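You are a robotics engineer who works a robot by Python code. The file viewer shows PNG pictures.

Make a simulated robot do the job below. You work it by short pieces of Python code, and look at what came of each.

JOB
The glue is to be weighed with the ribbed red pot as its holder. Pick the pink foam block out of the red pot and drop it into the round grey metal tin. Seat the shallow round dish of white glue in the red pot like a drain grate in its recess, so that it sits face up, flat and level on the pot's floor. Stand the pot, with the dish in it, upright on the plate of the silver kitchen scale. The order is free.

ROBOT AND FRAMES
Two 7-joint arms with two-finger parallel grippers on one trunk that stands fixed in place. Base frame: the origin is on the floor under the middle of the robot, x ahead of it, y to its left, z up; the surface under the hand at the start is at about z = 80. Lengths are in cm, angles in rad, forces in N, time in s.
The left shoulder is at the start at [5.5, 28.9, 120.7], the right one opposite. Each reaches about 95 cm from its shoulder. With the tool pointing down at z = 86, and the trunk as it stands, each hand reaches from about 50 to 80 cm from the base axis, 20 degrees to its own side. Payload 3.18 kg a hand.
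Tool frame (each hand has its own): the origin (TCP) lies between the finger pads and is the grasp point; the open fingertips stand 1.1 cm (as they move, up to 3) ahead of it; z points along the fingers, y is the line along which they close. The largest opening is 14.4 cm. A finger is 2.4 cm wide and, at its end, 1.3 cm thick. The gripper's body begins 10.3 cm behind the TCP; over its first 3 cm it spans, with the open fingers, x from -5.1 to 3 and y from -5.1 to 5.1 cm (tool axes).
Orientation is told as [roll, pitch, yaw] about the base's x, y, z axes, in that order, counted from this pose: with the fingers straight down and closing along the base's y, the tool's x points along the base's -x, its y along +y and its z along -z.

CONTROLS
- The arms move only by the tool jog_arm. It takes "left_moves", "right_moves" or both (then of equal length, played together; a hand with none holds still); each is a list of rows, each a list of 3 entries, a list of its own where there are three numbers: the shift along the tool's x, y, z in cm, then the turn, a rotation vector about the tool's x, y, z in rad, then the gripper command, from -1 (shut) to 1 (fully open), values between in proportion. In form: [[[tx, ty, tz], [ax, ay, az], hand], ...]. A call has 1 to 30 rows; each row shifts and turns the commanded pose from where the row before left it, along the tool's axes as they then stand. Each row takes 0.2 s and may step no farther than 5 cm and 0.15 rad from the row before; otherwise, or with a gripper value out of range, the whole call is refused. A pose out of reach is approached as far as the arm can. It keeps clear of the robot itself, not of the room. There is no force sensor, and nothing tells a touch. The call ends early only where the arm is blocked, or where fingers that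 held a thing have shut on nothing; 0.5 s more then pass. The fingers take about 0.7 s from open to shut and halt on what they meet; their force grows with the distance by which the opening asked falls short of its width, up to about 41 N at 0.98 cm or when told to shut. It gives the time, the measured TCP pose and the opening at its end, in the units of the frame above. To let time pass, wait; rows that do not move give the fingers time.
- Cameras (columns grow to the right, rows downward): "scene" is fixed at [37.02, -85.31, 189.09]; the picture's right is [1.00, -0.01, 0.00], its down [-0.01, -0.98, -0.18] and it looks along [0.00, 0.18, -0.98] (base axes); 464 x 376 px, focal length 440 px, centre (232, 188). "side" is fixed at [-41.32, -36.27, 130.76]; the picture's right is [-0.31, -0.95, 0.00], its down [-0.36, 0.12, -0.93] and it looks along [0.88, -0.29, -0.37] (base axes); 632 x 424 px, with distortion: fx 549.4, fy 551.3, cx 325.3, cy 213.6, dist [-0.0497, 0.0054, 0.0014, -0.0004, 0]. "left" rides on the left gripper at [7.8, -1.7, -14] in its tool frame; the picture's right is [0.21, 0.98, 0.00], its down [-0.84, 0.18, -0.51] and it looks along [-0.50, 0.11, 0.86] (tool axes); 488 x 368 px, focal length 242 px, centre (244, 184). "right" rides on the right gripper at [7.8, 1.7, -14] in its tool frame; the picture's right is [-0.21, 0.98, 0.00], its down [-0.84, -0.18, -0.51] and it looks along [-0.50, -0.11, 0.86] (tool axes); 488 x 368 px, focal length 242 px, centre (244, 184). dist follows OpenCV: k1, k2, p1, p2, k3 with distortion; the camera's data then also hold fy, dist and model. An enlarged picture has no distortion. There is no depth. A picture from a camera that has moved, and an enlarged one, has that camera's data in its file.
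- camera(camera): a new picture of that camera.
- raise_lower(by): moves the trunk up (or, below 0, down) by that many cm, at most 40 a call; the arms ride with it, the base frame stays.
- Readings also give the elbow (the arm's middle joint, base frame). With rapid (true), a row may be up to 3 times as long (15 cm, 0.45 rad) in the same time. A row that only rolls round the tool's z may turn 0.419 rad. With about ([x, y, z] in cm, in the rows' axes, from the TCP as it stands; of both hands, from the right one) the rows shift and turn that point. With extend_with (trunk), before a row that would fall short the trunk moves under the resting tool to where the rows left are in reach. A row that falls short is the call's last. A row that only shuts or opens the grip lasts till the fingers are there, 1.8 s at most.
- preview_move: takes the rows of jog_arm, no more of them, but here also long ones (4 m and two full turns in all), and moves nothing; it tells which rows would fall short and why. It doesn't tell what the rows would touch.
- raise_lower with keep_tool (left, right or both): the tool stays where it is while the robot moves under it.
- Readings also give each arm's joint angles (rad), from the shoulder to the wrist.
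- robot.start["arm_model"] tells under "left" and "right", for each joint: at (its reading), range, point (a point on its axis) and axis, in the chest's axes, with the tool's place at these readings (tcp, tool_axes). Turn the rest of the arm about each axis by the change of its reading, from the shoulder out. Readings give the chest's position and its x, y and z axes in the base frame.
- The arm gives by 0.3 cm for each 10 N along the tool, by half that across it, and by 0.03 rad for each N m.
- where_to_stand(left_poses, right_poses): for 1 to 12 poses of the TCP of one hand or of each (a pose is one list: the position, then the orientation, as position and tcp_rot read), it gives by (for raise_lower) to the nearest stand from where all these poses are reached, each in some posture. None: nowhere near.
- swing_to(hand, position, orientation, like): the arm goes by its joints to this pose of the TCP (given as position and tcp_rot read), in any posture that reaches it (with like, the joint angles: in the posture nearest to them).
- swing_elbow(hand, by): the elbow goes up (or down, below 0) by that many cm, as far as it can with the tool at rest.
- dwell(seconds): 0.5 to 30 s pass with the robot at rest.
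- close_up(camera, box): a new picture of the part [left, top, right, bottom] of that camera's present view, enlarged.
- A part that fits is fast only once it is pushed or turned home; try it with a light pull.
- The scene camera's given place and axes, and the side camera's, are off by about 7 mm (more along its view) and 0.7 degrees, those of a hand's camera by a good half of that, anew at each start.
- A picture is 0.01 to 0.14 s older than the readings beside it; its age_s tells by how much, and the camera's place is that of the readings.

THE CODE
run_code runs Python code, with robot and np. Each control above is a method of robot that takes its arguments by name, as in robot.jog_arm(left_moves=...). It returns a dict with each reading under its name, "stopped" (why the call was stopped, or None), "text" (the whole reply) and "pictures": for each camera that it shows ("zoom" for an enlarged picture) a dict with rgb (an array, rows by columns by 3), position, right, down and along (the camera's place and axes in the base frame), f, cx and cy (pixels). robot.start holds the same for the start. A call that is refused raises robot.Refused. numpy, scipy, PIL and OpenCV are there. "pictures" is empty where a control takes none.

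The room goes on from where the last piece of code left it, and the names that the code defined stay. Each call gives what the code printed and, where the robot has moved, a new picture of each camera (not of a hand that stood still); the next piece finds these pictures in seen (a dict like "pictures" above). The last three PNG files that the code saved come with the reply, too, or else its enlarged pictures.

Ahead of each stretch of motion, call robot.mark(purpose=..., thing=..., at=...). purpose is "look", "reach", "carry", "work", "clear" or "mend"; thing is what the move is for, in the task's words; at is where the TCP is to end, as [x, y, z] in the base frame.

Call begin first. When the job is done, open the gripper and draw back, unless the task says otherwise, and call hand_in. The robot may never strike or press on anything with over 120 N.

Request:
begin()

```text
The code runs in /workdir/runs/start0.
time_s: 0.0
left_position: [41.44, -6.53, 111.52]
left_tcp_rot: [-0.001, 0.002, 0.004]
left_gripper_width: 14.37
left_joint angles: [1.869, 0.028, -1.421, 1.618, -2.007, 2.114, -2.232]
left_elbow: [40.34, 26.68, 131.26]
right_position: [18.94, -69.49, 107.22]
right_tcp_rot: [0.0, -0.001, -0.002]
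right_gripper_width: 14.37
right_joint angles: [1.712, 0.316, 1.286, 1.955, 0.602, 2.185, 0.068]
right_elbow: [38.82, -42.87, 125.4]
trunk travel left (down, up): [-28.7, 8.3]
chest position: [3.46, 0.13, 120.79]
chest axes: [[0.9998, 0.0002, -0.0218], [-0.0002, 1.0, 0.0], [0.0218, 0.0, 0.9998]]
at 0 s; pictures: scene, right, left, side
```

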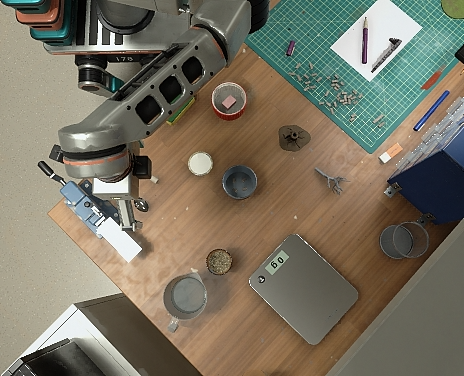

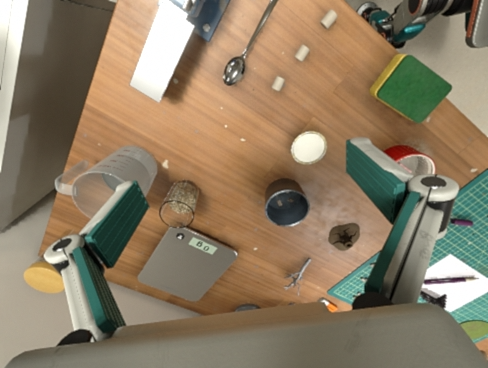

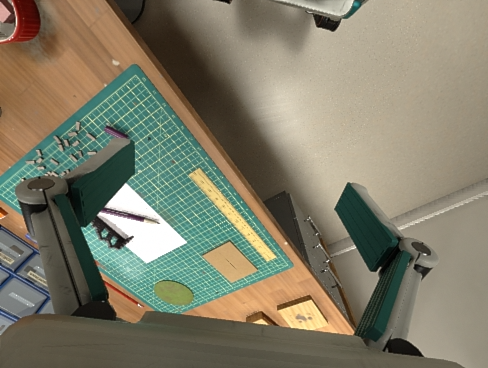

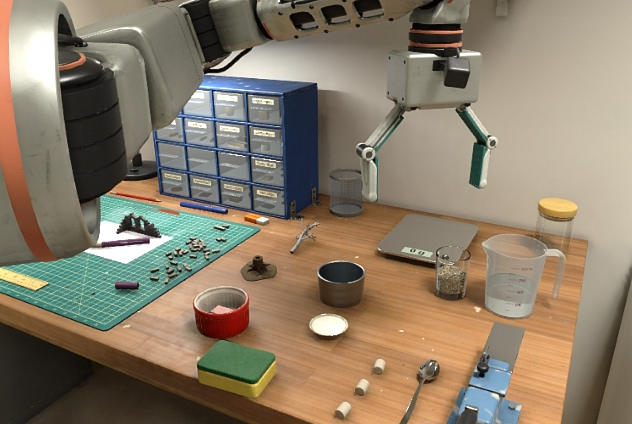

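```python
from PIL import Image
import json
print(robot.start.keys())
for k,v in robot.start['pictures'].items():
    print(k,{a:(b if a!='rgb' else b.shape) for a,b in v.items()})
print(robot.start['arm_model'])
Z={}
def cu(cam,box,name):
    r=robot.close_up(camera=cam,box=box)
    p=r['pictures']['zoom']
    Z[name]=p
    Image.fromarray(p['rgb']).save(name+'.png')
    print(name,{a:(b if a!='rgb' else b.shape) for a,b in p.items()})
    return p
cu('scene',[170,70,290,210],'sc1')
cu('side',[180,250,380,350],'sd1')
cu('right',[250,115,450,235],'r1')
```

```text
dict_keys(['stopped', 'text', 'time_s', 'left_position', 'left_tcp_rot', 'left_gripper_width', 'left_joint angles', 'left_elbow', 'right_position', 'right_tcp_rot', 'right_gripper_width', 'right_joint angles', 'right_elbow', 'trunk travel left (down, up)', 'chest position', 'chest axes', 'pictures', 'arm_model'])
scene {'position': array([ 37.02, -85.31, 189.09]), 'right': array([ 1.    , -0.0052,  0.    ]), 'down': array([-0.0051, -0.9841, -0.1777]), 'along': array([ 9.000e-04,  1.777e-01, -9.841e-01]), 'f': 439.8, 'cx': 232.0, 'cy': 188.0, 'age_s': 0.107, 'rgb': (376, 464, 3)}
right {'position': array([ 11.27, -67.75, 121.09]), 'right': array([2.095e-01, 9.778e-01, 7.000e-04]), 'down': array([ 0.8433, -0.1812,  0.506 ]), 'along': array([ 0.4949, -0.1055, -0.8626]), 'f': 241.5, 'cx': 244.0, 'cy': 184.0, 'age_s': 0.085, 'rgb': (368, 488, 3)}
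left {'position': array([ 33.58,  -8.28, 125.39]), 'right': array([-0.2119,  0.9773, -0.0024]), 'down': array([0.8428, 0.184 , 0.5058]), 'along': array([ 0.4948,  0.1051, -0.8627]), 'f': 241.5, 'cx': 244.0, 'cy': 184.0, 'age_s': 0.109, 'rgb': (368, 488, 3)}
side {'position': array([-41.32, -36.27, 130.76]), 'right': array([-0.311 , -0.9504,  0.    ]), 'down': array([-0.356 ,  0.1165, -0.9272]), 'along': array([ 0.8812, -0.2884, -0.3746]), 'f': 549.4, 'cx': 325.3, 'cy': 213.6, 'fy': 551.3, 'dist': array([-0.0497,  0.0054,  0.0014, -0.0004,  0.    ]), 'model': 'radial', 'age_s': 0.088, 'rgb': (424, 632, 3)}
{'left': {'at': [1.8696, 0.02793, -1.42017, 1.61757, -2.00783, 2.11394, -2.2328], 'range': [[-1.15192, 2.96706], [-0.40143, 2.56563], [-2.56563, 2.56563], [0.03491, 2.51327], [-2.86234, 2.86234], [-2.86234, 2.86234], [-3.00197, 3.00197]], 'point': [[2.0, 21.56, 0.0], [2.0, 28.86, 0.0], [12.43, 29.16, 3.21], [36.72, 26.78, 11.19], [39.03, 16.09, 13.61], [37.6, -6.49, 16.75], [37.71, -6.5, 11.25]], 'axis': [[0.0, -1.0, 0.0], [-0.2944, 0.0, 0.9557], [-0.9553, -0.0279, -0.2943], [0.2951, -0.1499, -0.9436], [0.0625, 0.9885, -0.1375], [0.6711, 0.535, 0.5133], [-0.0205, 0.0014, 0.9998]], 'slides': [False, False, False, False, False, False, False], 'tcp': [38.11, -6.53, -8.34], 'tool_axes': [[-0.9998, -0.003, -0.0205], [-0.003, 1.0, -0.0015], [0.0205, -0.0014, -0.9998]]}, 'right': {'at': [1.71199, 0.31643, 1.28701, 1.95477, 0.60284, 2.18533, 0.06824], 'range': [[-1.15192, 2.96706], [-0.40143, 2.56563], [-2.56563, 2.56563], [0.03491, 2.51327], [-2.86234, 2.86234], [-2.86234, 2.86234], [-3.00197, 3.00197]], 'point': [[2.0, -21.57, 0.0], [2.0, -28.86, 0.0], [12.28, -32.26, 1.46], [35.2, -43.04, 5.6], [30.41, -52.85, 8.07], [15.25, -69.52, 11.91], [15.37, -69.52, 6.41]], 'axis': [[0.0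, -1.0, 0.0], [0.1407, 0.0, -0.9901], [0.9409, -0.3112, 0.1337], [0.0488, -0.266, -0.9627], [-0.6632, -0.7293, 0.1679], [0.0697, -0.864, -0.4986], [0.0217, -0.0002, -0.9998]], 'slides': [False, False, False, False, False, False, False], 'tcp': [15.8, -69.52, -13.19], 'tool_axes': [[-0.9998, 0.0001, -0.0217], [0.0001, 1.0, -0.0002], [0.0217, -0.0002, -0.9998]]}}
sc1 {'position': array([ 37.02, -85.31, 189.09]), 'right': array([ 1.    , -0.0052,  0.    ]), 'down': array([-0.0051, -0.9841, -0.1777]), 'along': array([ 9.000e-04,  1.777e-01, -9.841e-01]), 'f': 1181.2, 'cx': 237.4, 'cy': 316.9, 'age_s': 0.107, 'rgb': (376, 464, 3)}
sd1 {'position': array([-41.32, -36.27, 130.76]), 'right': array([-0.311 , -0.9504,  0.    ]), 'down': array([-0.356 ,  0.1165, -0.9272]), 'along': array([ 0.8812, -0.2884, -0.3746]), 'f': 1727.7, 'cx': 459.3, 'cy': -61.3, 'age_s': 0.088, 'rgb': (421, 632, 3)}
r1 {'position': array([ 11.27, -67.75, 121.09]), 'right': array([2.095e-01, 9.778e-01, 7.000e-04]), 'down': array([ 0.8433, -0.1812,  0.506 ]), 'along': array([ 0.4949, -0.1055, -0.8626]), 'f': 589.2, 'cx': -14.6, 'cy': 206.0, 'age_s': 0.085, 'rgb': (368, 488, 3)}
at 0 s; pictures: sc1.png, sd1.png, r1.png
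```

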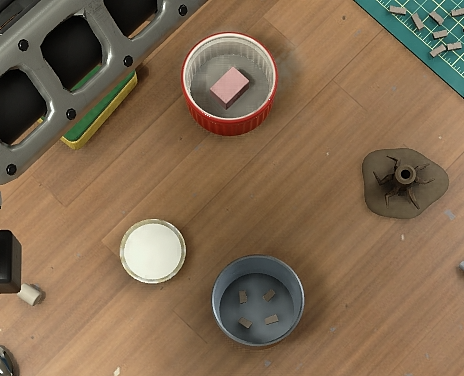

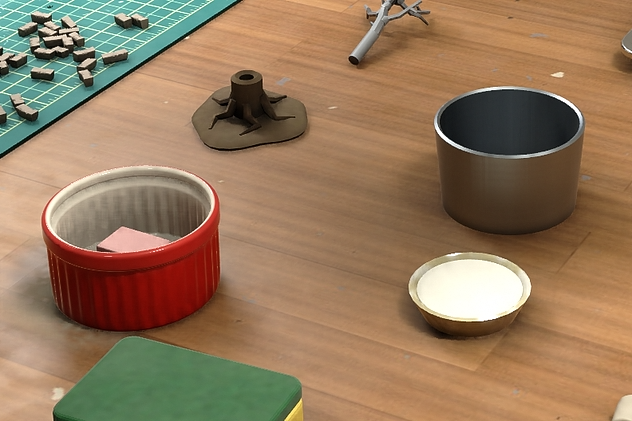

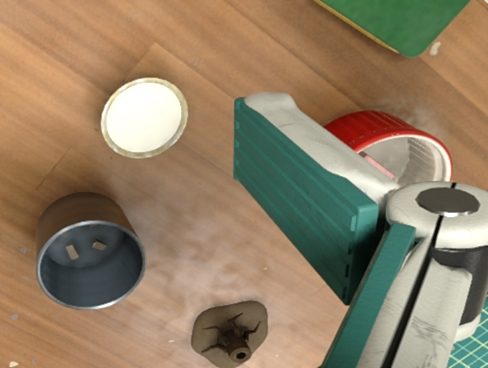

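```python
cu('scene',[198,72,262,128],'sc_pot')
cu('side',[182,278,262,342],'sd_pot')
cu('side',[296,300,362,346],'sd_dish')
```

```text
sc_pot {'position': array([ 37.02, -85.31, 189.09]), 'right': array([ 1.    , -0.0052,  0.    ]), 'down': array([-0.0051, -0.9841, -0.1777]), 'along': array([ 9.000e-04,  1.777e-01, -9.841e-01]), 'f': 2953.1, 'cx': 245.4, 'cy': 778.9, 'age_s': 0.107, 'rgb': (376, 464, 3)}
sd_pot {'position': array([-41.32, -36.27, 130.76]), 'right': array([-0.311 , -0.9504,  0.    ]), 'down': array([-0.356 ,  0.1165, -0.9272]), 'along': array([ 0.8812, -0.2884, -0.3746]), 'f': 3599.8, 'cx': 995.5, 'cy': -420.9, 'age_s': 0.088, 'rgb': (421, 632, 3)}
sd_dish {'position': array([-41.32, -36.27, 130.76]), 'right': array([-0.311 , -0.9504,  0.    ]), 'down': array([-0.356 ,  0.1165, -0.9272]), 'along': array([ 0.8812, -0.2884, -0.3746]), 'f': 5015.9, 'cx': 281.8, 'cy': -786.2, 'age_s': 0.088, 'rgb': (421, 632, 3)}
at 0 s; pictures: sc_pot.png, sd_pot.png, sd_dish.png
```

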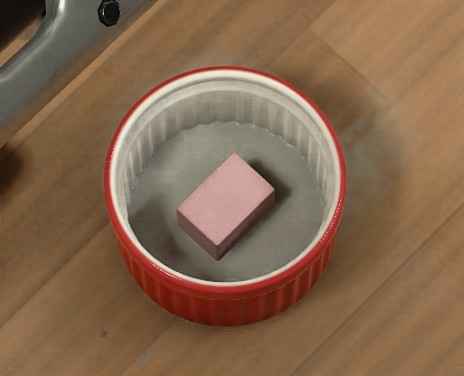

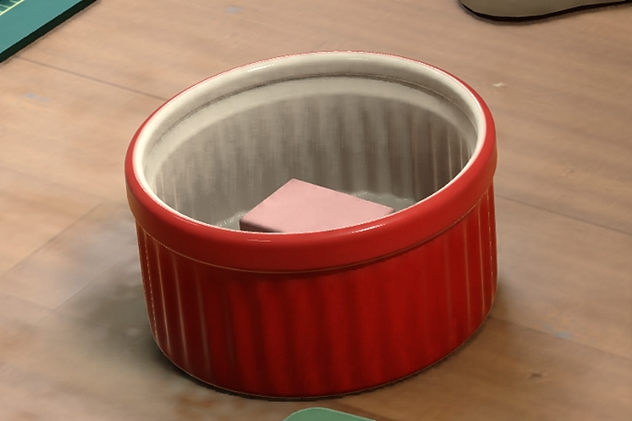

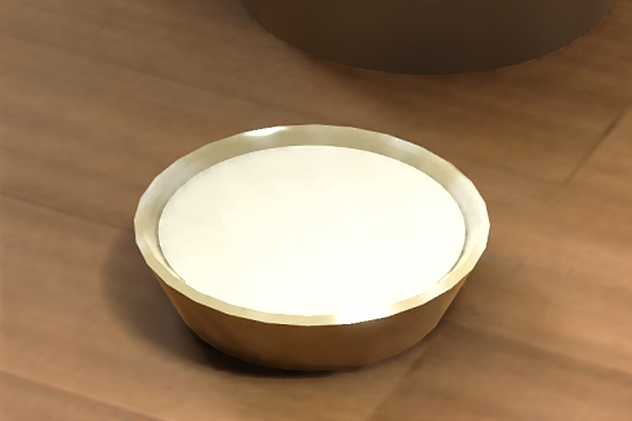

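```python
cu('scene',[168,136,232,192],'sc_dish')
cu('scene',[235,222,375,356],'sc_scale')
cu('side',[360,195,500,305],'sd_scale')
```

```text
sc_dish {'position': array([ 37.02, -85.31, 189.09]), 'right': array([ 1.    , -0.0052,  0.    ]), 'down': array([-0.0051, -0.9841, -0.1777]), 'along': array([ 9.000e-04,  1.777e-01, -9.841e-01]), 'f': 2953.1, 'cx': 446.9, 'cy': 349.1, 'age_s': 0.107, 'rgb': (376, 464, 3)}
sc_scale {'position': array([ 37.02, -85.31, 189.09]), 'right': array([ 1.    , -0.0052,  0.    ]), 'down': array([-0.0051, -0.9841, -0.1777]), 'along': array([ 9.000e-04,  1.777e-01, -9.841e-01]), 'f': 1234.1, 'cx': 27.2, 'cy': -95.4, 'age_s': 0.107, 'rgb': (376, 464, 3)}
sd_scale {'position': array([-41.32, -36.27, 130.76]), 'right': array([-0.311 , -0.9504,  0.    ]), 'down': array([-0.356 ,  0.1165, -0.9272]), 'along': array([ 0.8812, -0.2884, -0.3746]), 'f': 2098.9, 'cx': -86.1, 'cy': 71.6, 'age_s': 0.088, 'rgb': (421, 632, 3)}
at 0 s; pictures: sc_dish.png, sc_scale.png, sd_scale.png
```

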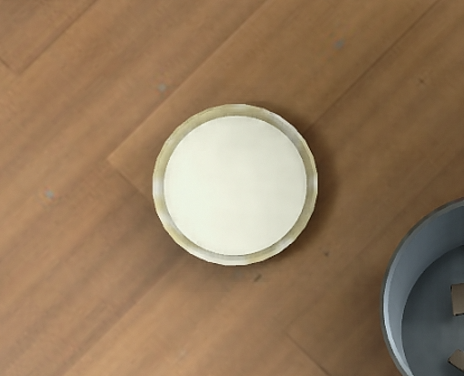

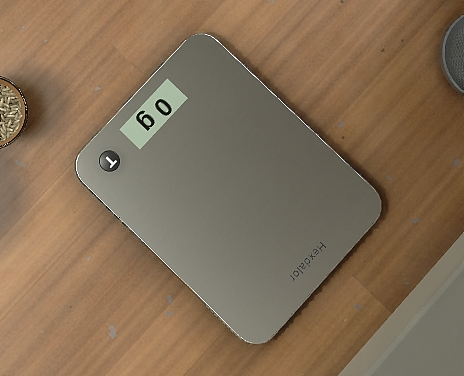

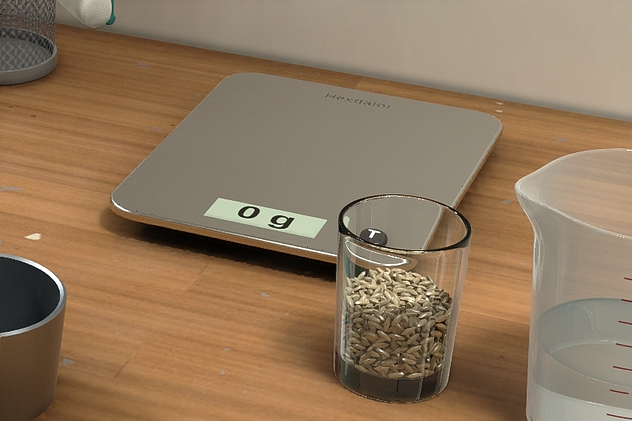

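```python
import cv2
from scipy.optimize import least_squares
from scipy.spatial.transform import Rotation as Rot
def ray(p,u,v):
    d=np.array(p['along'])+np.array(p['right'])*(u-p['cx'])/p['f']+np.array(p['down'])*(v-p['cy'])/p.get('fy',p['f'])
    return np.array(p['position'],float),d/np.linalg.norm(d)
def onz(p,u,v,z):
    o,d=ray(p,u,v); return o+d*(z-o[2])/d[2]
def proj(p,X):
    X=np.asarray(X,float)-p['position']
    z=X@p['along']
    return np.stack([p['cx']+p['f']*(X@p['right'])/z,p['cy']+p.get('fy',p['f'])*(X@p['down'])/z],-1)
def tri(obs):
    A=np.zeros((3,3));b=np.zeros(3);rs=[]
    for p,u,v in obs:
        o,d=ray(p,u,v);M=np.eye(3)-np.outer(d,d);A+=M;b+=M@o;rs.append((o,M))
    X=np.linalg.solve(A,b)
    return X.round(2),[round(float(np.linalg.norm(M@(X-o))),2) for o,M in rs]
def circ(p,pts,z):
    P=np.array([onz(p,u,v,z)[:2] for u,v in pts])
    A=np.c_[2*P,np.ones(len(P))];s=np.linalg.lstsq(A,(P**2).sum(1),rcond=None)[0]
    r=np.sqrt(s[2]+s[0]**2+s[1]**2)
    return s[:2].round(2),round(2*r,2),round(float(np.std(np.linalg.norm(P-s[:2],axis=1))),3)
print('dish',tri([(Z['sc_dish'],235,184.5),(Z['sd_dish'],312,223),(Z['r1'],144,117)]))
print('tin',tri([(Z['sc1'],258,300),(Z['sd1'],509.5,122),(Z['r1'],91,264)]))
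print('stump',tri([(Z['sc1'],406,174),(Z['sd1'],246,77),(Z['r1'],240,355)]))
print('pot',tri([(Z['sc_pot'],225.5,178),(Z['sd_pot'],311,146)]))
print('block corner',tri([(Z['sc_pot'],235,152),(Z['sd_pot'],240,218)]),tri([(Z['sc_pot'],275,189),(Z['sd_pot'],292,179)]))
print('block corner',tri([(Z['sc_pot'],217,246),(Z['sd_pot'],393,208)]))
print('T',tri([(Z['sc_scale'],110,160),(Z['sd_scale'],374,235)]))
print('fleck',tri([(robot.start['pictures']['scene'],213.5,208.5),(robot.start['pictures']['right'],255,186)]))
for z in [80,81,82,83,84,85,86]:
    print(z,'dish',circ(Z['sc_dish'],[(152,184),(318,184),(235,103.5),(235,265.5)],z),circ(Z['sd_dish'],[(134,222),(490,226),(312,124),(310,326),(150,266),(465,276)],z))
    print(z,'pot',circ(Z['sc_pot'],[(110,178),(340,178),(225,70),(228,286)],z),circ(Z['sd_pot'],[(133,160),(486,128),(335,52),(280,234),(200,86),(430,198)],z))
    print(z,'tin',circ(Z['sc1'],[(211.5,300),(305,300),(258,255),(258,346)],z),circ(Z['sd1'],[(434,122),(585,122),(509,87),(510,158)],z))
```

```text
dish (array([ 29.16, -59.84,  81.76]), [0.21, 0.06, 0.18])
tin (array([ 38.77, -65.3 ,  85.23]), [0.33, 0.17, 0.31])
stump (array([ 52.8 , -53.28,  83.24]), [0.5, 0.13, 0.48])
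pot (array([ 36.45, -43.99,  85.06]), [0.15, 0.15])
block corner (array([ 36.81, -42.18,  83.15]), [0.14, 0.14]) (array([ 38.31, -43.65,  83.1 ]), [0.15, 0.15])
block corner (array([ 36.12, -45.86,  83.11]), [0.1, 0.1])
T (array([ 43.73, -88.49,  82.53]), [0.51, 0.51])
fleck (array([ 32.82, -70.9 ,  84.59]), [0.53, 0.53])
80 dish (array([ 29.12, -59.21]), np.float64(6.3), 0.003) (array([ 31.79, -60.77]), np.float64(6.44), 0.017)
80 pot (array([ 36.45, -41.78]), np.float64(8.92), 0.02) (array([ 45.24, -45.05]), np.float64(9.43), 0.049)
80 tin (array([ 39.09, -64.02]), np.float64(8.76), 0.019) (array([ 48.34, -68.9 ]), np.float64(9.36), 0.013)
81 dish (array([ 29.19, -59.45]), np.float64(6.24), 0.003) (array([ 30.35, -60.29]), np.float64(6.32), 0.017)
81 pot (array([ 36.45, -42.18]), np.float64(8.84), 0.02) (array([ 43.53, -44.88]), np.float64(9.25), 0.049)
81 tin (array([ 39.07, -64.22]), np.float64(8.68), 0.019) (array([ 46.58, -68.25]), np.float64(9.17), 0.013)
82 dish (array([ 29.26, -59.69]), np.float64(6.19), 0.003) (array([ 28.91, -59.8 ]), np.float64(6.19), 0.016)
82 pot (array([ 36.46, -42.58]), np.float64(8.76), 0.02) (array([ 41.82, -44.71]), np.float64(9.06), 0.048)
82 tin (array([ 39.05, -64.41]), np.float64(8.6), 0.018) (array([ 44.81, -67.61]), np.float64(8.99), 0.012)
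83 dish (array([ 29.33, -59.93]), np.float64(6.13), 0.003) (array([ 27.47, -59.32]), np.float64(6.06), 0.016)
83 pot (array([ 36.46, -42.98]), np.float64(8.68), 0.02) (array([ 40.12, -44.53]), np.float64(8.87), 0.047)
83 tin (array([ 39.03, -64.61]), np.float64(8.52), 0.018) (array([ 43.04, -66.97]), np.float64(8.8), 0.012)
84 dish (array([ 29.41, -60.17]), np.float64(6.07), 0.003) (array([ 26.03, -58.84]), np.float64(5.94), 0.016)
84 pot (array([ 36.47, -43.38]), np.float64(8.6), 0.02) (array([ 38.41, -44.36]), np.float64(8.69), 0.046)
84 tin (array([ 39.01, -64.8 ]), np.float64(8.44), 0.018) (array([ 41.28, -66.33]), np.float64(8.62), 0.012)
85 dish (array([ 29.48, -60.41]), np.float64(6.01), 0.003) (array([ 24.59, -58.35]), np.float64(5.81), 0.015)
85 pot (array([ 36.47, -43.78]), np.float64(8.51), 0.019) (array([ 36.71, -44.19]), np.float64(8.5), 0.045)
85 tin (array([ 39., -65.]), np.float64(8.36), 0.018) (array([ 39.51, -65.68]), np.float64(8.44), 0.012)
86 dish (array([ 29.55, -60.65]), np.float64(5.95), 0.003) (array([ 23.15, -57.87]), np.float64(5.68), 0.015)
86 pot (array([ 36.48, -44.18]), np.float64(8.43), 0.019) (array([ 35.  , -44.02]), np.float64(8.32), 0.044)
86 tin (array([ 38.98, -65.19]), np.float64(8.28), 0.018) (array([ 37.75, -65.04]), np.float64(8.25), 0.011)
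at 0 s; pictures: none, as the robot has not moved
```

```python
R0=np.diag([-1.,1,-1])
def Rm(rpy): return Rot.from_euler('xyz',rpy).as_matrix()@R0
def rpy_of(R): return Rot.from_matrix(R@R0).as_euler('xyz')
def gcmd(w): return float(np.clip(2*w/14.4-1,-1,1))
# block
top=[onz(Z['sc_pot'],u,v,83.1) for u,v in [(235,152),(275,189),(217,246),(177,209)]]
print(np.round(top,2),np.mean(top,0))
for z in [81,81.3,81.6,81.9]: print(z,proj(Z['sc_pot'],[top[2][0],top[2][1],z]))
# pot bottom
for z in [79.7,80,80.3]:
    print(z,'pot base',circ(Z['sd_pot'],[(165,358),(220,390),(300,401),(400,384),(470,343)],z),'dish base',circ(Z['sd_dish'],[(200,337),(245,361),(310,371),(380,360),(425,337)],z),
     'tin base',circ(Z['sd1'],[(445,209),(470,228),(507,234),(545,228),(570,212)],z))
for z in [81.3,81.5,81.7]:
    print(z,'glue',circ(Z['sd_dish'],[(159,230),(466,230),(312,145),(200,172),(420,170)],z))
for z in [82,82.5]:
    c=[onz(Z['sc_scale'],u,v,z) for u,v in [(200,24),(392,207),(256,354),(66,167)]]
    print(np.round(c,1),np.mean(c,0))
for a in [0,0.3,0.45,0.6,0.75]:
    r=robot.where_to_stand(right_poses=[[54.5,-90,87,0,-a,-0.87],[36.4,-44,85,0,-a,-0.87]])
    print(a,r['text'])
print(robot.where_to_stand(right_poses=[[36.4,-44,85,0,0,0.785],[38.8,-65.3,88,0,0,0],[29.2,-59.8,84,0,0,-0.8]])['text'])
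cu('side',[340,90,520,210],'sd_hand0')
cu('right',[330,125,450,235],'r_f1')
cu('right',[50,170,170,280],'r_f2')
```

```text
[[ 36.85 -42.01  83.1 ]
 [ 38.35 -43.5   83.1 ]
 [ 36.15 -45.75  83.1 ]
 [ 34.65 -44.27  83.1 ]] [ 36.49988167 -43.88257402  83.1       ]
81 [217.43894185 265.40302179]
81.3 [217.36595713 262.67078853]
81.6 [217.29259039 259.92425445]
81.9 [217.21883864 257.16330697]
79.7 pot base (array([ 37.72, -44.32]), np.float64(8.66), 0.015) dish base (array([ 30.15, -60.22]), np.float64(4.85), 0.009) tin base (array([ 39.97, -65.78]), np.float64(7.52), 0.031)
80 pot base (array([ 37.26, -44.27]), np.float64(8.61), 0.015) dish base (array([ 29.73, -60.08]), np.float64(4.82), 0.008) tin base (array([ 39.49, -65.61]), np.float64(7.48), 0.03)
80.3 pot base (array([ 36.79, -44.22]), np.float64(8.56), 0.015) dish base (array([ 29.31, -59.94]), np.float64(4.79), 0.008) tin base (array([ 39.01, -65.43]), np.float64(7.43), 0.03)
81.3 glue (array([ 29.69, -60.08]), np.float64(5.38), 0.002)
81.5 glue (array([ 29.41, -59.98]), np.float64(5.36), 0.002)
81.7 glue (array([ 29.12, -59.88]), np.float64(5.34), 0.002)
[[  52.   -76.6   82. ]
 [  67.8  -92.1   82. ]
 [  55.9 -103.9   82. ]
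 [  40.3  -88.6   82. ]] [ 53.99372066 -90.28373769  82.        ]
[[  52.   -76.6   82.5]
 [  67.6  -92.    82.5]
 [  55.8 -103.8   82.5]
 [  40.3  -88.6   82.5]] [ 53.91447087 -90.26051546  82.5       ]
0 by: None
0.3 by: None
0.45 by: None
0.6 by: None
0.75 by: None
by: 0.0
sd_hand0 {'position': array([-41.32, -36.27, 130.76]), 'right': array([-0.311 , -0.9504,  0.    ]), 'down': array([-0.356 ,  0.1165, -0.9272]), 'along': array([ 0.8812, -0.2884, -0.3746]), 'f': 1908.1, 'cx': -51.1, 'cy': 433.0, 'age_s': 0.088, 'rgb': (421, 632, 3)}
r_f1 {'position': array([ 11.27, -67.75, 121.09]), 'right': array([2.095e-01, 9.778e-01, 7.000e-04]), 'down': array([ 0.8433, -0.1812,  0.506 ]), 'along': array([ 0.4949, -0.1055, -0.8626]), 'f': 807.9, 'cx': -244.4, 'cy': 197.4, 'age_s': 0.085, 'rgb': (368, 488, 3)}
r_f2 {'position': array([ 11.27, -67.75, 121.09]), 'right': array([2.095e-01, 9.778e-01, 7.000e-04]), 'down': array([ 0.8433, -0.1812,  0.506 ]), 'along': array([ 0.4949, -0.1055, -0.8626]), 'f': 807.9, 'cx': 692.3, 'cy': 46.8, 'age_s': 0.085, 'rgb': (368, 488, 3)}
at 0 s; pictures: scene, side, sd_hand0.png, r_f1.png, r_f2.png
```

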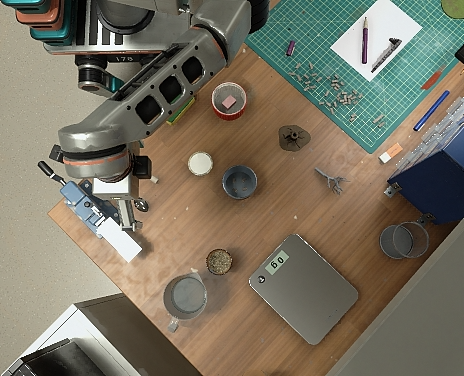

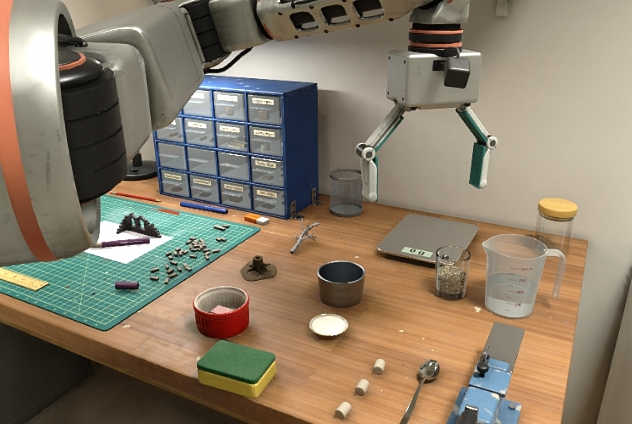

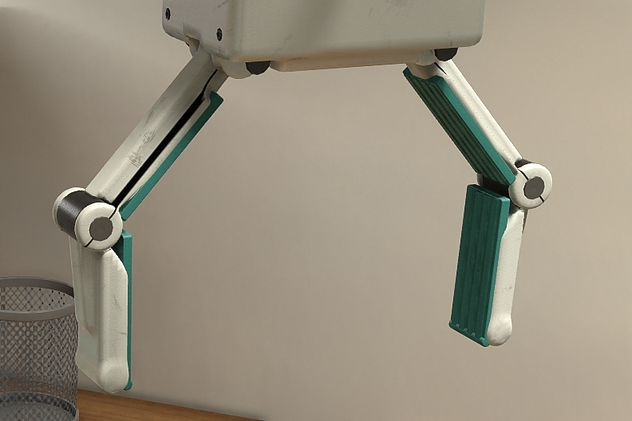

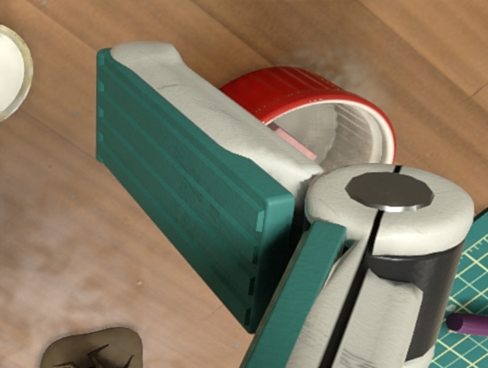

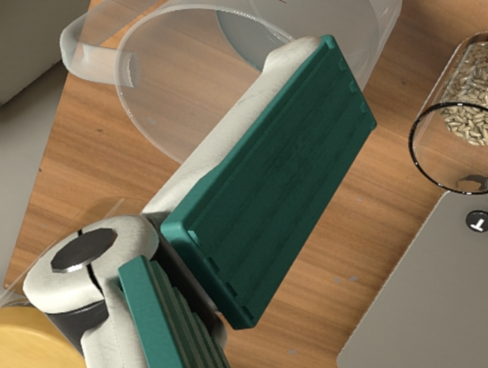

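```python
for a in [0,0.2,0.3,0.45,0.6,0.75,0.9,1.1]:
    out=[]
    for P in [[54,-90.3,86],[52.5,-88,86],[36.4,-44,84]]:
        r=robot.where_to_stand(right_poses=[P+[0,-a,-0.87]])
        out.append(r['text'])
    print(a,out)
```

```text
0 ['by: None', 'by: None', 'by: 0.0']
0.2 ['by: None', 'by: -20.0', 'by: 0.0']
0.3 ['by: -20.0', 'by: -20.0', 'by: 0.0']
0.45 ['by: -20.0', 'by: -20.0', 'by: 0.0']
0.6 ['by: -20.0', 'by: -20.0', 'by: None']
0.75 ['by: -20.0', 'by: -10.0', 'by: None']
0.9 ['by: -20.0', 'by: -10.0', 'by: 0.0']
1.1 ['by: -10.0', 'by: -10.0', 'by: 0.0']
at 0 s; pictures: scene, side
```

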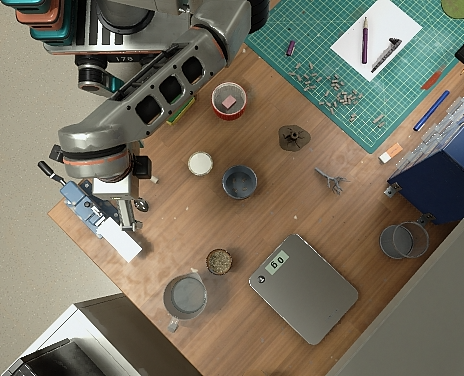

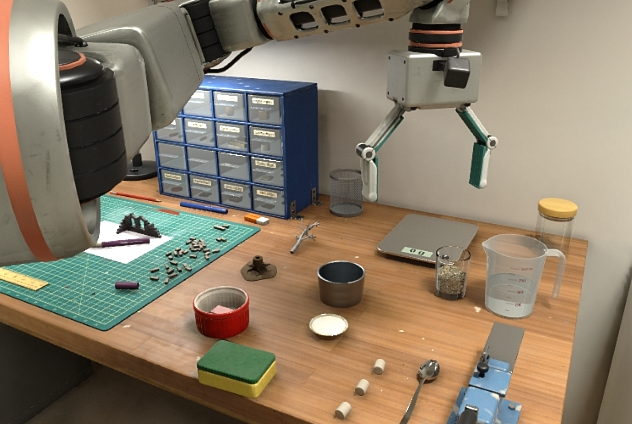

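```python
from scipy.interpolate import PchipInterpolator
S=dict(robot.start)
def upd(r):
    for k,v in r.items():
        if k!='pictures': S[k]=v
def state():
    print({k:S[k] for k in ['time_s','right_position','right_tcp_rot','right_gripper_width','right_joint angles','right_elbow','chest position','stopped']})
G={'w':14.4}
def path_rows(wps,n,start=None,ease=True,w0=None):
    # wps: list of [x,y,z,roll,pitch,yaw,width]
    s=list(S['right_position'])+list(S['right_tcp_rot'])+[G['w'] if w0 is None else w0] if start is None else list(start)
    W=np.array([s]+[list(w) for w in wps],float)
    d=np.maximum(np.linalg.norm(np.diff(W[:,:3],axis=0),axis=1),25*np.linalg.norm(np.diff(W[:,3:6],axis=0),axis=1))+1e-3
    t=np.r_[0,np.cumsum(d)];t/=t[-1]
    f=PchipInterpolator(t,W)
    u=np.linspace(0,1,n+1)
    if ease: u=0.35*u+0.65*(3*u**2-2*u**3)
    Q=f(u);rows=[]
    for a,b in zip(Q[:-1],Q[1:]):
        Ra,Rb=Rm(a[3:6]),Rm(b[3:6])
        rows.append([(Ra.T@(b[:3]-a[:3])).round(4).tolist(),Rot.from_matrix(Ra.T@Rb).as_rotvec().round(5).tolist(),round(gcmd(b[6]),4)])
    print('max step',round(max(np.linalg.norm(r[0]) for r in rows),2),round(max(np.linalg.norm(r[1]) for r in rows),3))
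    return rows
def run(rows,**k):
    r=robot.jog_arm(right_moves=rows,**k);upd(r);G['w']=(rows[-1][2]+1)*7.2;state()
    if r['stopped']: print(r['text'])
    return r
def grip_row(w): return [[0,0,0],[0,0,0],gcmd(w)]
def cuq(cam,box,name,save=True):
    p=robot.close_up(camera=cam,box=[int(b) for b in box])['pictures']['zoom'];p=dict(p)
    p['tcp']=np.array(S['right_position']);p['rot']=np.array(S['right_tcp_rot']);p['w']=S['right_gripper_width'];p['cam']=cam
    Z[name]=p
    if save: Image.fromarray(p['rgb']).save(name+'.png')
    return p
rows=path_rows([[36.46,-43.95,93,0,0,0.79,3.6]],11)
print(robot.preview_move(right_moves=rows)['text'])
rows2=path_rows([[36.46,-43.95,93,0,0,0.79,3.6],[36.46,-43.95,85,0,0,0.79,3.6],[36.46,-43.95,92,0,0,0.79,3.6],[38.8,-65.3,91,0,0,0,3.6],[29.2,-59.8,85,0,0,-0.6,8],[36.46,-43.95,89,0,0,-0.6,8]],30)
print(robot.preview_move(right_moves=rows2)['text'])
cuq('right',[268,117,350,179],'r0_dish');cuq('right',[245,170,327,232],'r0_tin');cuq('right',[130,210,250,305],'r0_scale')
```

```text
max step 4.1 0.095
right hand would fall short: row 7, 8, 9, 10, 11 (row 7: the arm would meet the robot's body; short by 2.0 cm and 0.052 rad; another posture of the arm reaches the last pose; with extend_with the robot looks for a place from which the rows are in reach)
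max step 6.6 0.217
right hand would fall short: row 7, 8, 9, 10, 11, 12, 13, 14, 15, 16, 17, 18, 19, 29, 30 (row 7: the arm would meet the robot's body; short by 3.2 cm and 0.07 rad; another posture of the arm reaches the last pose; with extend_with the robot looks for a place from which the rows are in reach)
at 0 s; pictures: scene, side, r0_dish.png, r0_tin.png, r0_scale.png
```

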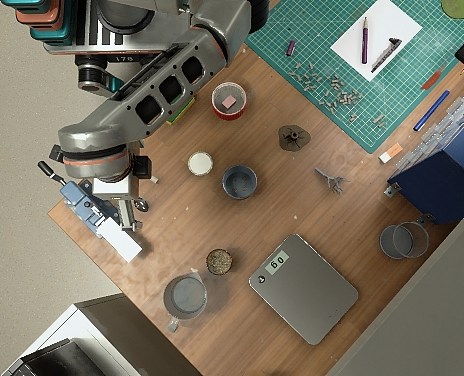

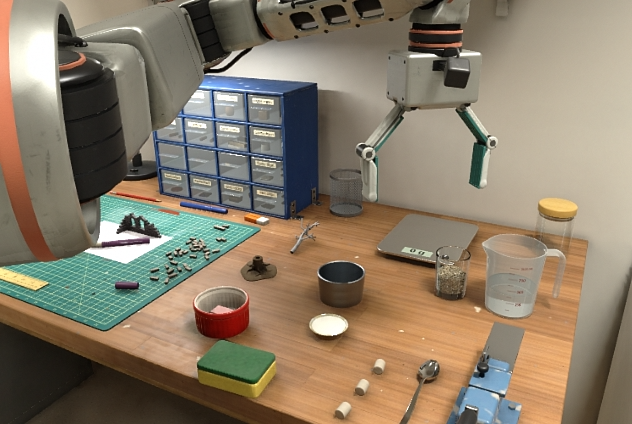

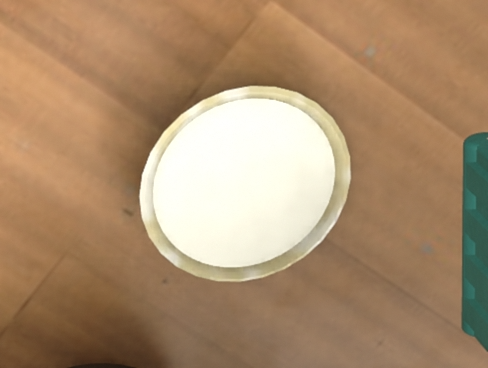

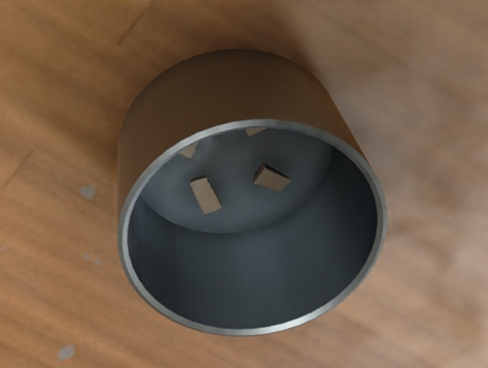

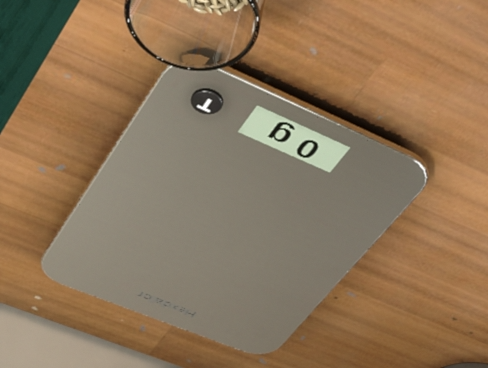

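```python
AM=robot.start['arm_model']
def fk(q,side='right',chest=None,full=False):
    m=AM[side];R=np.eye(3);t=np.zeros(3);pts=[]
    for i in range(7):
        p=np.array(m['point'][i]);a=np.array(m['axis'][i]);a=a/np.linalg.norm(a)
        pts.append(R@p+t)
        Ri=Rot.from_rotvec(a*(q[i]-m['at'][i])).as_matrix()
        t=t+R@(p-Ri@p);R=R@Ri
    P=R@np.array(m['tcp'])+t;T=R@np.array(m['tool_axes']).T
    cp,ca=(np.array(S['chest position']),np.array(S['chest axes']).T) if chest is None else chest
    if full: return cp+ca@P,ca@T,np.array([cp+ca@p for p in pts])
    return cp+ca@P,ca@T
q0=np.array(S['right_joint angles'])
print(fk(q0,full=True))
lo,hi=np.array(AM['right']['range']).T
def ik(P,rpy,q,chest=None,reg=0.02):
    Rt=Rm(rpy);q=np.clip(q,lo+0.011,hi-0.011)
    def f(x):
        p,R=fk(x,chest=chest)
        return np.r_[p-P,30*Rot.from_matrix(Rt.T@R).as_rotvec(),reg*(x-q)]
    s=least_squares(f,q,bounds=(lo+0.01,hi-0.01),max_nfev=60)
    return s.x,np.linalg.norm(s.fun[:6])
rng=np.random.default_rng(0);sol=[]
for i in range(70):
    q,e=ik(np.array([36.46,-43.95,88]),[0,0,0.79],rng.uniform(lo,hi))
    if e<0.05: sol.append(q)
for q in sorted(sol,key=lambda q:fk(q,full=True)[2][3][1]):
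    print(q.round(2),fk(q,full=True)[2][3].round(1),round(np.abs(q-q0).max(),2))
```

```text
(array([ 18.96453162, -69.37822237, 107.2935487 ]), array([[-1.00007226e+00, -4.47357635e-04, -1.24045088e-03],
       [-4.42136399e-04,  9.99999727e-01, -6.59362768e-04],
       [ 1.24076447e-03, -6.65299803e-04, -1.00007214e+00]]), array([[  5.463914  , -21.4396    , 120.7464    ],
       [  5.465372  , -28.7296    , 120.7464    ],
       [ 15.77726145, -32.12307864, 121.9822811 ],
       [ 38.78955933, -42.88764394, 125.62562154],
       [ 34.05784433, -52.69645879, 128.21048803],
       [ 18.99045576, -69.36669268, 132.40050277],
       [ 18.98425756, -69.3692195 , 126.89899085]]))
[ 1.5   1.51 -1.72  2.27  1.91 -1.66  0.49] [ 10.8 -64.9 119.8] 3.85
[ 1.51  1.51 -1.73  2.27  1.91 -1.66  0.49] [ 10.8 -64.9 119.8] 3.84
[ 1.56  1.51 -1.79  2.27 -2.23  1.65  2.63] [ 10.8 -64.9 119.9] 3.07
[ 1.61  1.51 -1.84  2.27 -2.23  1.65  2.63] [ 10.9 -64.9 120. ] 3.12
[ 0.92  1.5  -1.12  2.27 -2.27  1.71  2.6 ] [ 10.5 -64.8 118.5] 2.88
[-1.04  1.66  0.79  2.27 -2.19  1.59  2.67] [ 11.3 -64.8 121.4] 2.79
[ 2.12  1.48 -2.37  2.27 -2.19  1.59  2.67] [ 11.3 -64.8 121.5] 3.66
[-0.87  1.68  0.6   2.27 -2.16  1.56  2.68] [ 11.5 -64.7 122.3] 2.77
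[ 2.29  1.46 -2.56  2.27  1.89 -1.55  0.46] [ 11.5 -64.7 122.4] 3.84
[ 2.29  1.46 -2.56  2.27 -2.16  1.55  2.69] [ 11.5 -64.7 122.4] 3.84
[-0.75  1.7   0.47  2.27  1.89 -1.52  0.45] [ 11.8 -64.6 123.2] 3.7
[ 0.16  1.38 -0.28  2.27 -2.44  1.93  2.46] [  9.5 -64.3 113.3] 3.04
[ 0.14  1.36 -0.25  2.27 -2.46  1.96  2.44] [  9.4 -64.2 112.8] 3.06
[ 0.14  1.36 -0.25  2.27 -2.46  1.96  2.44] [  9.4 -64.2 112.8] 3.06
[-0.56  1.8   0.22  2.27 -2.05  1.38  2.77] [ 12.9 -64.  126.5] 2.7
[ 0.1   1.33 -0.2   2.27  1.98 -2.    0.6 ] [  9.3 -63.9 111.8] 4.19
[ 0.05  1.23 -0.09  2.27  2.02 -2.17  0.66] [  8.9 -62.9 108.2] 4.35
[ 0.05  1.21 -0.08  2.27  2.03 -2.19  0.67] [  8.9 -62.8 107.9] 4.37
[ 0.04  1.14 -0.03  2.27  2.07 -2.31  0.72] [  8.8 -61.8 105.7] 4.49
[ 0.03  1.09 -0.    2.27 -2.85  2.4   2.09] [  8.8 -61.  104. ] 3.45
[-0.47  2.09 -0.02  2.27  1.86 -1.    0.3 ] [ 16.7 -60.4 135. ] 3.19
[ 0.04  1.05  0.02  2.27  2.15 -2.49  0.81] [  8.8 -60.3 102.6] 4.67
[-0.48  2.1  -0.02  2.27  1.86 -0.99  0.29] [ 16.9 -60.2 135.4] 3.17
[ 0.04  1.02  0.04  2.27  2.18 -2.55  0.85] [  8.9 -59.7 101.7] 4.74
[-0.49  2.21 -0.08  2.27  1.87 -0.84  0.24] [ 18.7 -58.  138.1] 3.03
[-0.49  2.25 -0.09  2.27  1.88 -0.8   0.22] [ 19.3 -57.2 138.9] 2.98
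[-0.56  2.56 -0.22  2.27 -1.31  0.42  2.89] [ 24.4 -49.4 144.1] 2.83
[-0.56  2.56 -0.22  2.27 -1.31  0.42  2.89] [ 24.4 -49.4 144.1] 2.83
[ 2.29 -0.1   2.56  2.27 -1.63 -0.59 -2.31] [ 35.  -26.7 142.1] 2.78
[ 2.29 -0.1   2.56  2.27  1.21  0.59  0.53] [ 35.1 -26.7 142.1] 1.59
[ 2.29 -0.1   2.56  2.27  1.21  0.59  0.53] [ 35.1 -26.7 142.1] 1.59
[ 2.16 -0.27  2.41  2.27  1.27  0.86  0.4 ] [ 36.8 -21.  137.9] 1.33
[ 2.13 -0.3   2.38  2.27 -1.39 -0.9  -2.28] [ 37.  -20.1 137. ] 3.09
[ 2.11 -0.32  2.37  2.27 -1.37 -0.93 -2.27] [ 37.2 -19.5 136.4] 3.12
[ 2.1  -0.32  2.36  2.27  1.28  0.95  0.37] [ 37.2 -19.2 136.1] 1.23
[ 2.1  -0.33  2.35  2.27  1.28  0.96  0.37] [ 37.3 -19.1 135.9] 1.22
[ 2.03 -0.39  2.27  2.27  1.28  1.08  0.33] [ 37.7 -17.  133.4] 1.11
[ 2.03 -0.39  2.27  2.27  1.28  1.08  0.33] [ 37.7 -17.  133.4] 1.11
[ 2.03 -0.39  2.27  2.27 -1.28 -1.08 -2.23] [ 37.7 -17.  133.4] 3.26
at 0 s; pictures: none, as the robot has not moved
```

```python
P0=np.array(S['right_position'])
def evalswing(q,P1):
    ps=np.array([fk(q0+(q-q0)*s)[0] for s in np.linspace(0,1,25)])
    d=P1-P0;t=np.clip((ps-P0)@d/(d@d),0,1)
    return np.linalg.norm(ps-P0-t[:,None]*d,axis=1).max(),ps[:,2].min()
res=[]
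P1=np.array([36.46,-43.95,96])
for i in range(200):
    q,e=ik(P1,[0,0,0.79],rng.uniform(lo,hi))
    if e<0.05:
        el=fk(q,full=True)[2][3]
        if el[1]<-40: res.append((evalswing(q,P1),q,el))
res.sort(key=lambda r:r[0][0])
for r in res[:25]: print(np.round(r[0],1),r[1].round(2),r[2].round(1),np.abs(r[1]-q0).max().round(2))
```

```text
[38.8 96. ] [ 0.24  1.17  0.01  2.3  -2.85  2.67  1.96] [ 11.6 -62.2 107.5] 3.45
[39.8 96. ] [ 0.24  1.22 -0.02  2.3  -2.72  2.54  2.08] [ 11.2 -62.9 109.2] 3.32
[40.5 96. ] [ 0.24  1.26 -0.05  2.3  -2.63  2.44  2.16] [ 11.  -63.4 110.5] 3.23
[42.2 96. ] [ 0.28  1.36 -0.13  2.3  -2.46  2.27  2.29] [ 10.5 -64.2 113.6] 3.07
[42.9 96. ] [-0.64  1.64  0.65  2.3  -2.13  1.85  2.53] [ 10.1 -64.9 122.6] 2.73
[43.8 96. ] [-0.46  1.66  0.45  2.3  -2.1   1.81  2.55] [ 10.1 -64.9 123.5] 2.7
[43.9 96. ] [ 0.37  1.44 -0.27  2.3  -2.34  2.12  2.38] [ 10.2 -64.7 116.4] 2.95
[44.2 96. ] [ 0.4   1.45 -0.3   2.3  -2.33  2.1   2.4 ] [ 10.2 -64.7 116.8] 2.93
[45.6 96. ] [ 0.55  1.49 -0.48  2.3  -2.27  2.04  2.44] [ 10.1 -64.9 118.3] 2.87
[45.7 96. ] [-0.25  1.73  0.21  2.3  -2.02  1.69  2.6 ] [ 10.2 -64.5 126.2] 2.62
[45.8 96. ] [ 0.58  1.49 -0.51  2.3  -2.27  2.03  2.44] [ 10.1 -64.9 118.5] 2.87
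[46.6 96. ] [ 0.7   1.5  -0.64  2.3  -2.25  2.    2.45] [ 10.1 -64.9 119. ] 2.85
[47. 96.] [ 0.77  1.51 -0.72  2.3  -2.24  1.99  2.46] [ 10.1 -64.9 119.3] 2.84
[47.4 96. ] [ 0.84  1.51 -0.79  2.3  -2.23  1.98  2.46] [ 10.1 -64.9 119.5] 2.83
[48. 96.] [ 0.96  1.52 -0.91  2.3  -2.22  1.97  2.47] [ 10.1 -65.  119.7] 2.82
[48. 96.] [ 0.96  1.52 -0.91  2.3  -2.22  1.97  2.47] [ 10.1 -65.  119.8] 2.82
[48.3 96. ] [-0.17  1.88  0.05  2.3  -1.87  1.49  2.66] [ 10.7 -63.3 131.2] 2.59
[49.9 96. ] [ 1.35  1.53 -1.31  2.3  -2.2   1.94  2.49] [ 10.1 -65.  120.4] 2.8
[50.8 96. ] [-0.17  2.05 -0.04  2.3  -1.72  1.27  2.71] [ 11.8 -61.1 136.4] 2.64
[51.1 96. ] [ 1.6   1.53 -1.57  2.3  -2.18  1.92  2.49] [ 10.1 -65.  120.8] 2.85
[51.3 96. ] [ 1.66  1.53 -1.63  2.3  -2.18  1.92  2.5 ] [ 10.1 -65.  120.9] 2.91
[51.4 96. ] [-0.18  2.09 -0.06  2.3  -1.68  1.22  2.71] [ 12.1 -60.4 137.6] 2.65
[51.4 96. ] [ 1.67  1.53 -1.64  2.3  -2.18  1.92  2.5 ] [ 10.1 -65.  120.9] 2.93
[51.6 96. ] [ 1.73  1.53 -1.69  2.3  -2.18  1.92  2.5 ] [ 10.1 -65.  121. ] 2.98
[51.9 96. ] [ 1.78  1.53 -1.75  2.3  -2.18  1.91  2.5 ] [ 10.1 -65.  121. ] 3.03
at 0 s; pictures: none, as the robot has not moved
```

```python
rows=path_rows([[36.46,-43.95,93,0,0,0.79,3.6],[36.46,-43.95,85,0,0,0.79,3.6]],16)
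L=[[[0,2.5 if i<8 else 0,0],[0,0,0],1] for i in range(16)]
print(robot.preview_move(right_moves=rows,left_moves=L)['text'])
for yaw in [-0.79,0]:
    rows=path_rows([[36.46,-43.95,93,0,0,yaw,3.6],[36.46,-43.95,85,0,0,yaw,3.6]],16)
    print(yaw,robot.preview_move(right_moves=rows)['text'])
for via in [[42,-70,98,0,0,0.2,8],[45,-72,98,-0.3,-0.3,0.2,8],[40,-62,98,-0.4,-0.3,0.2,8],[50,-65,98,0,0,0.2,8]]:
    rows=path_rows([via,[36.46,-43.95,93,0,0,0.79,3.6],[36.46,-43.95,85,0,0,0.79,3.6]],24)
    print(via,robot.preview_move(right_moves=rows)['text'])
```

```text
max step 3.96 0.099
right hand would fall short: row 7, 8, 9, 10, 11, 12, 13, 14, 15, 16 (row 7: the arm would meet the robot's body; short by 3.1 cm and 0.07 rad; another posture of the arm reaches the last pose; with extend_with the robot looks for a place from which the rows are in reach)
max step 3.96 0.098
-0.79 right hand would fall short: row 7, 8, 9, 10, 11, 12, 13, 14, 15, 16 (row 7: the arm would meet the robot's body; short by 3.0 cm and 0.07 rad; another posture of the arm reaches the last pose; with extend_with the robot looks for a place from which the rows are in reach)
max step 3.96 0.0
0 right hand would fall short: row 7, 8, 9, 10, 11, 13, 14, 15, 16 (row 7: the arm would meet the robot's body; short by 3.6 cm and 0.0 rad; another posture of the arm reaches the last pose; with extend_with the robot looks for a place from which the rows are in reach)
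max step 4.71 0.097
[42, -70, 98, 0, 0, 0.2, 8] right hand would fall short: row 15, 16, 17, 18, 19, 20, 21, 22, 23 (row 15: the arm would meet the robot's body; short by 1.0 cm and 0.017 rad; another posture of the arm reaches the last pose; with extend_with the robot looks for a place from which the rows are in reach)
max step 5.14 0.127
[45, -72, 98, -0.3, -0.3, 0.2, 8] right hand would fall short: row 16, 17, 18, 19, 20, 21, 22, 23, 24 (row 16: the arm would meet the robot's body; short by 4.9 cm and 0.122 rad; another posture of the arm reaches the last pose; with extend_with the robot looks for a place from which the rows are in reach)
max step 3.66 0.167
[40, -62, 98, -0.4, -0.3, 0.2, 8] right hand would fall short: row 11, 12, 13, 14, 15, 16, 17, 18, 19, 20, 21, 22, 23, 24 (row 11: the arm would meet the robot's body; short by 1.7 cm and 0.035 rad; another posture of the arm reaches the last pose; with extend_with the robot looks for a place from which the rows are in reach)
max step 4.86 0.111
[50, -65, 98, 0, 0, 0.2, 8] right hand would fall short: row 15, 16, 17, 18, 19 (row 15: the arm would meet the robot's body; short by 0.9 cm and 0.017 rad; another posture of the arm reaches the last pose; with extend_with the robot looks for a place from which the rows are in reach)
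at 0 s; pictures: scene, side
```

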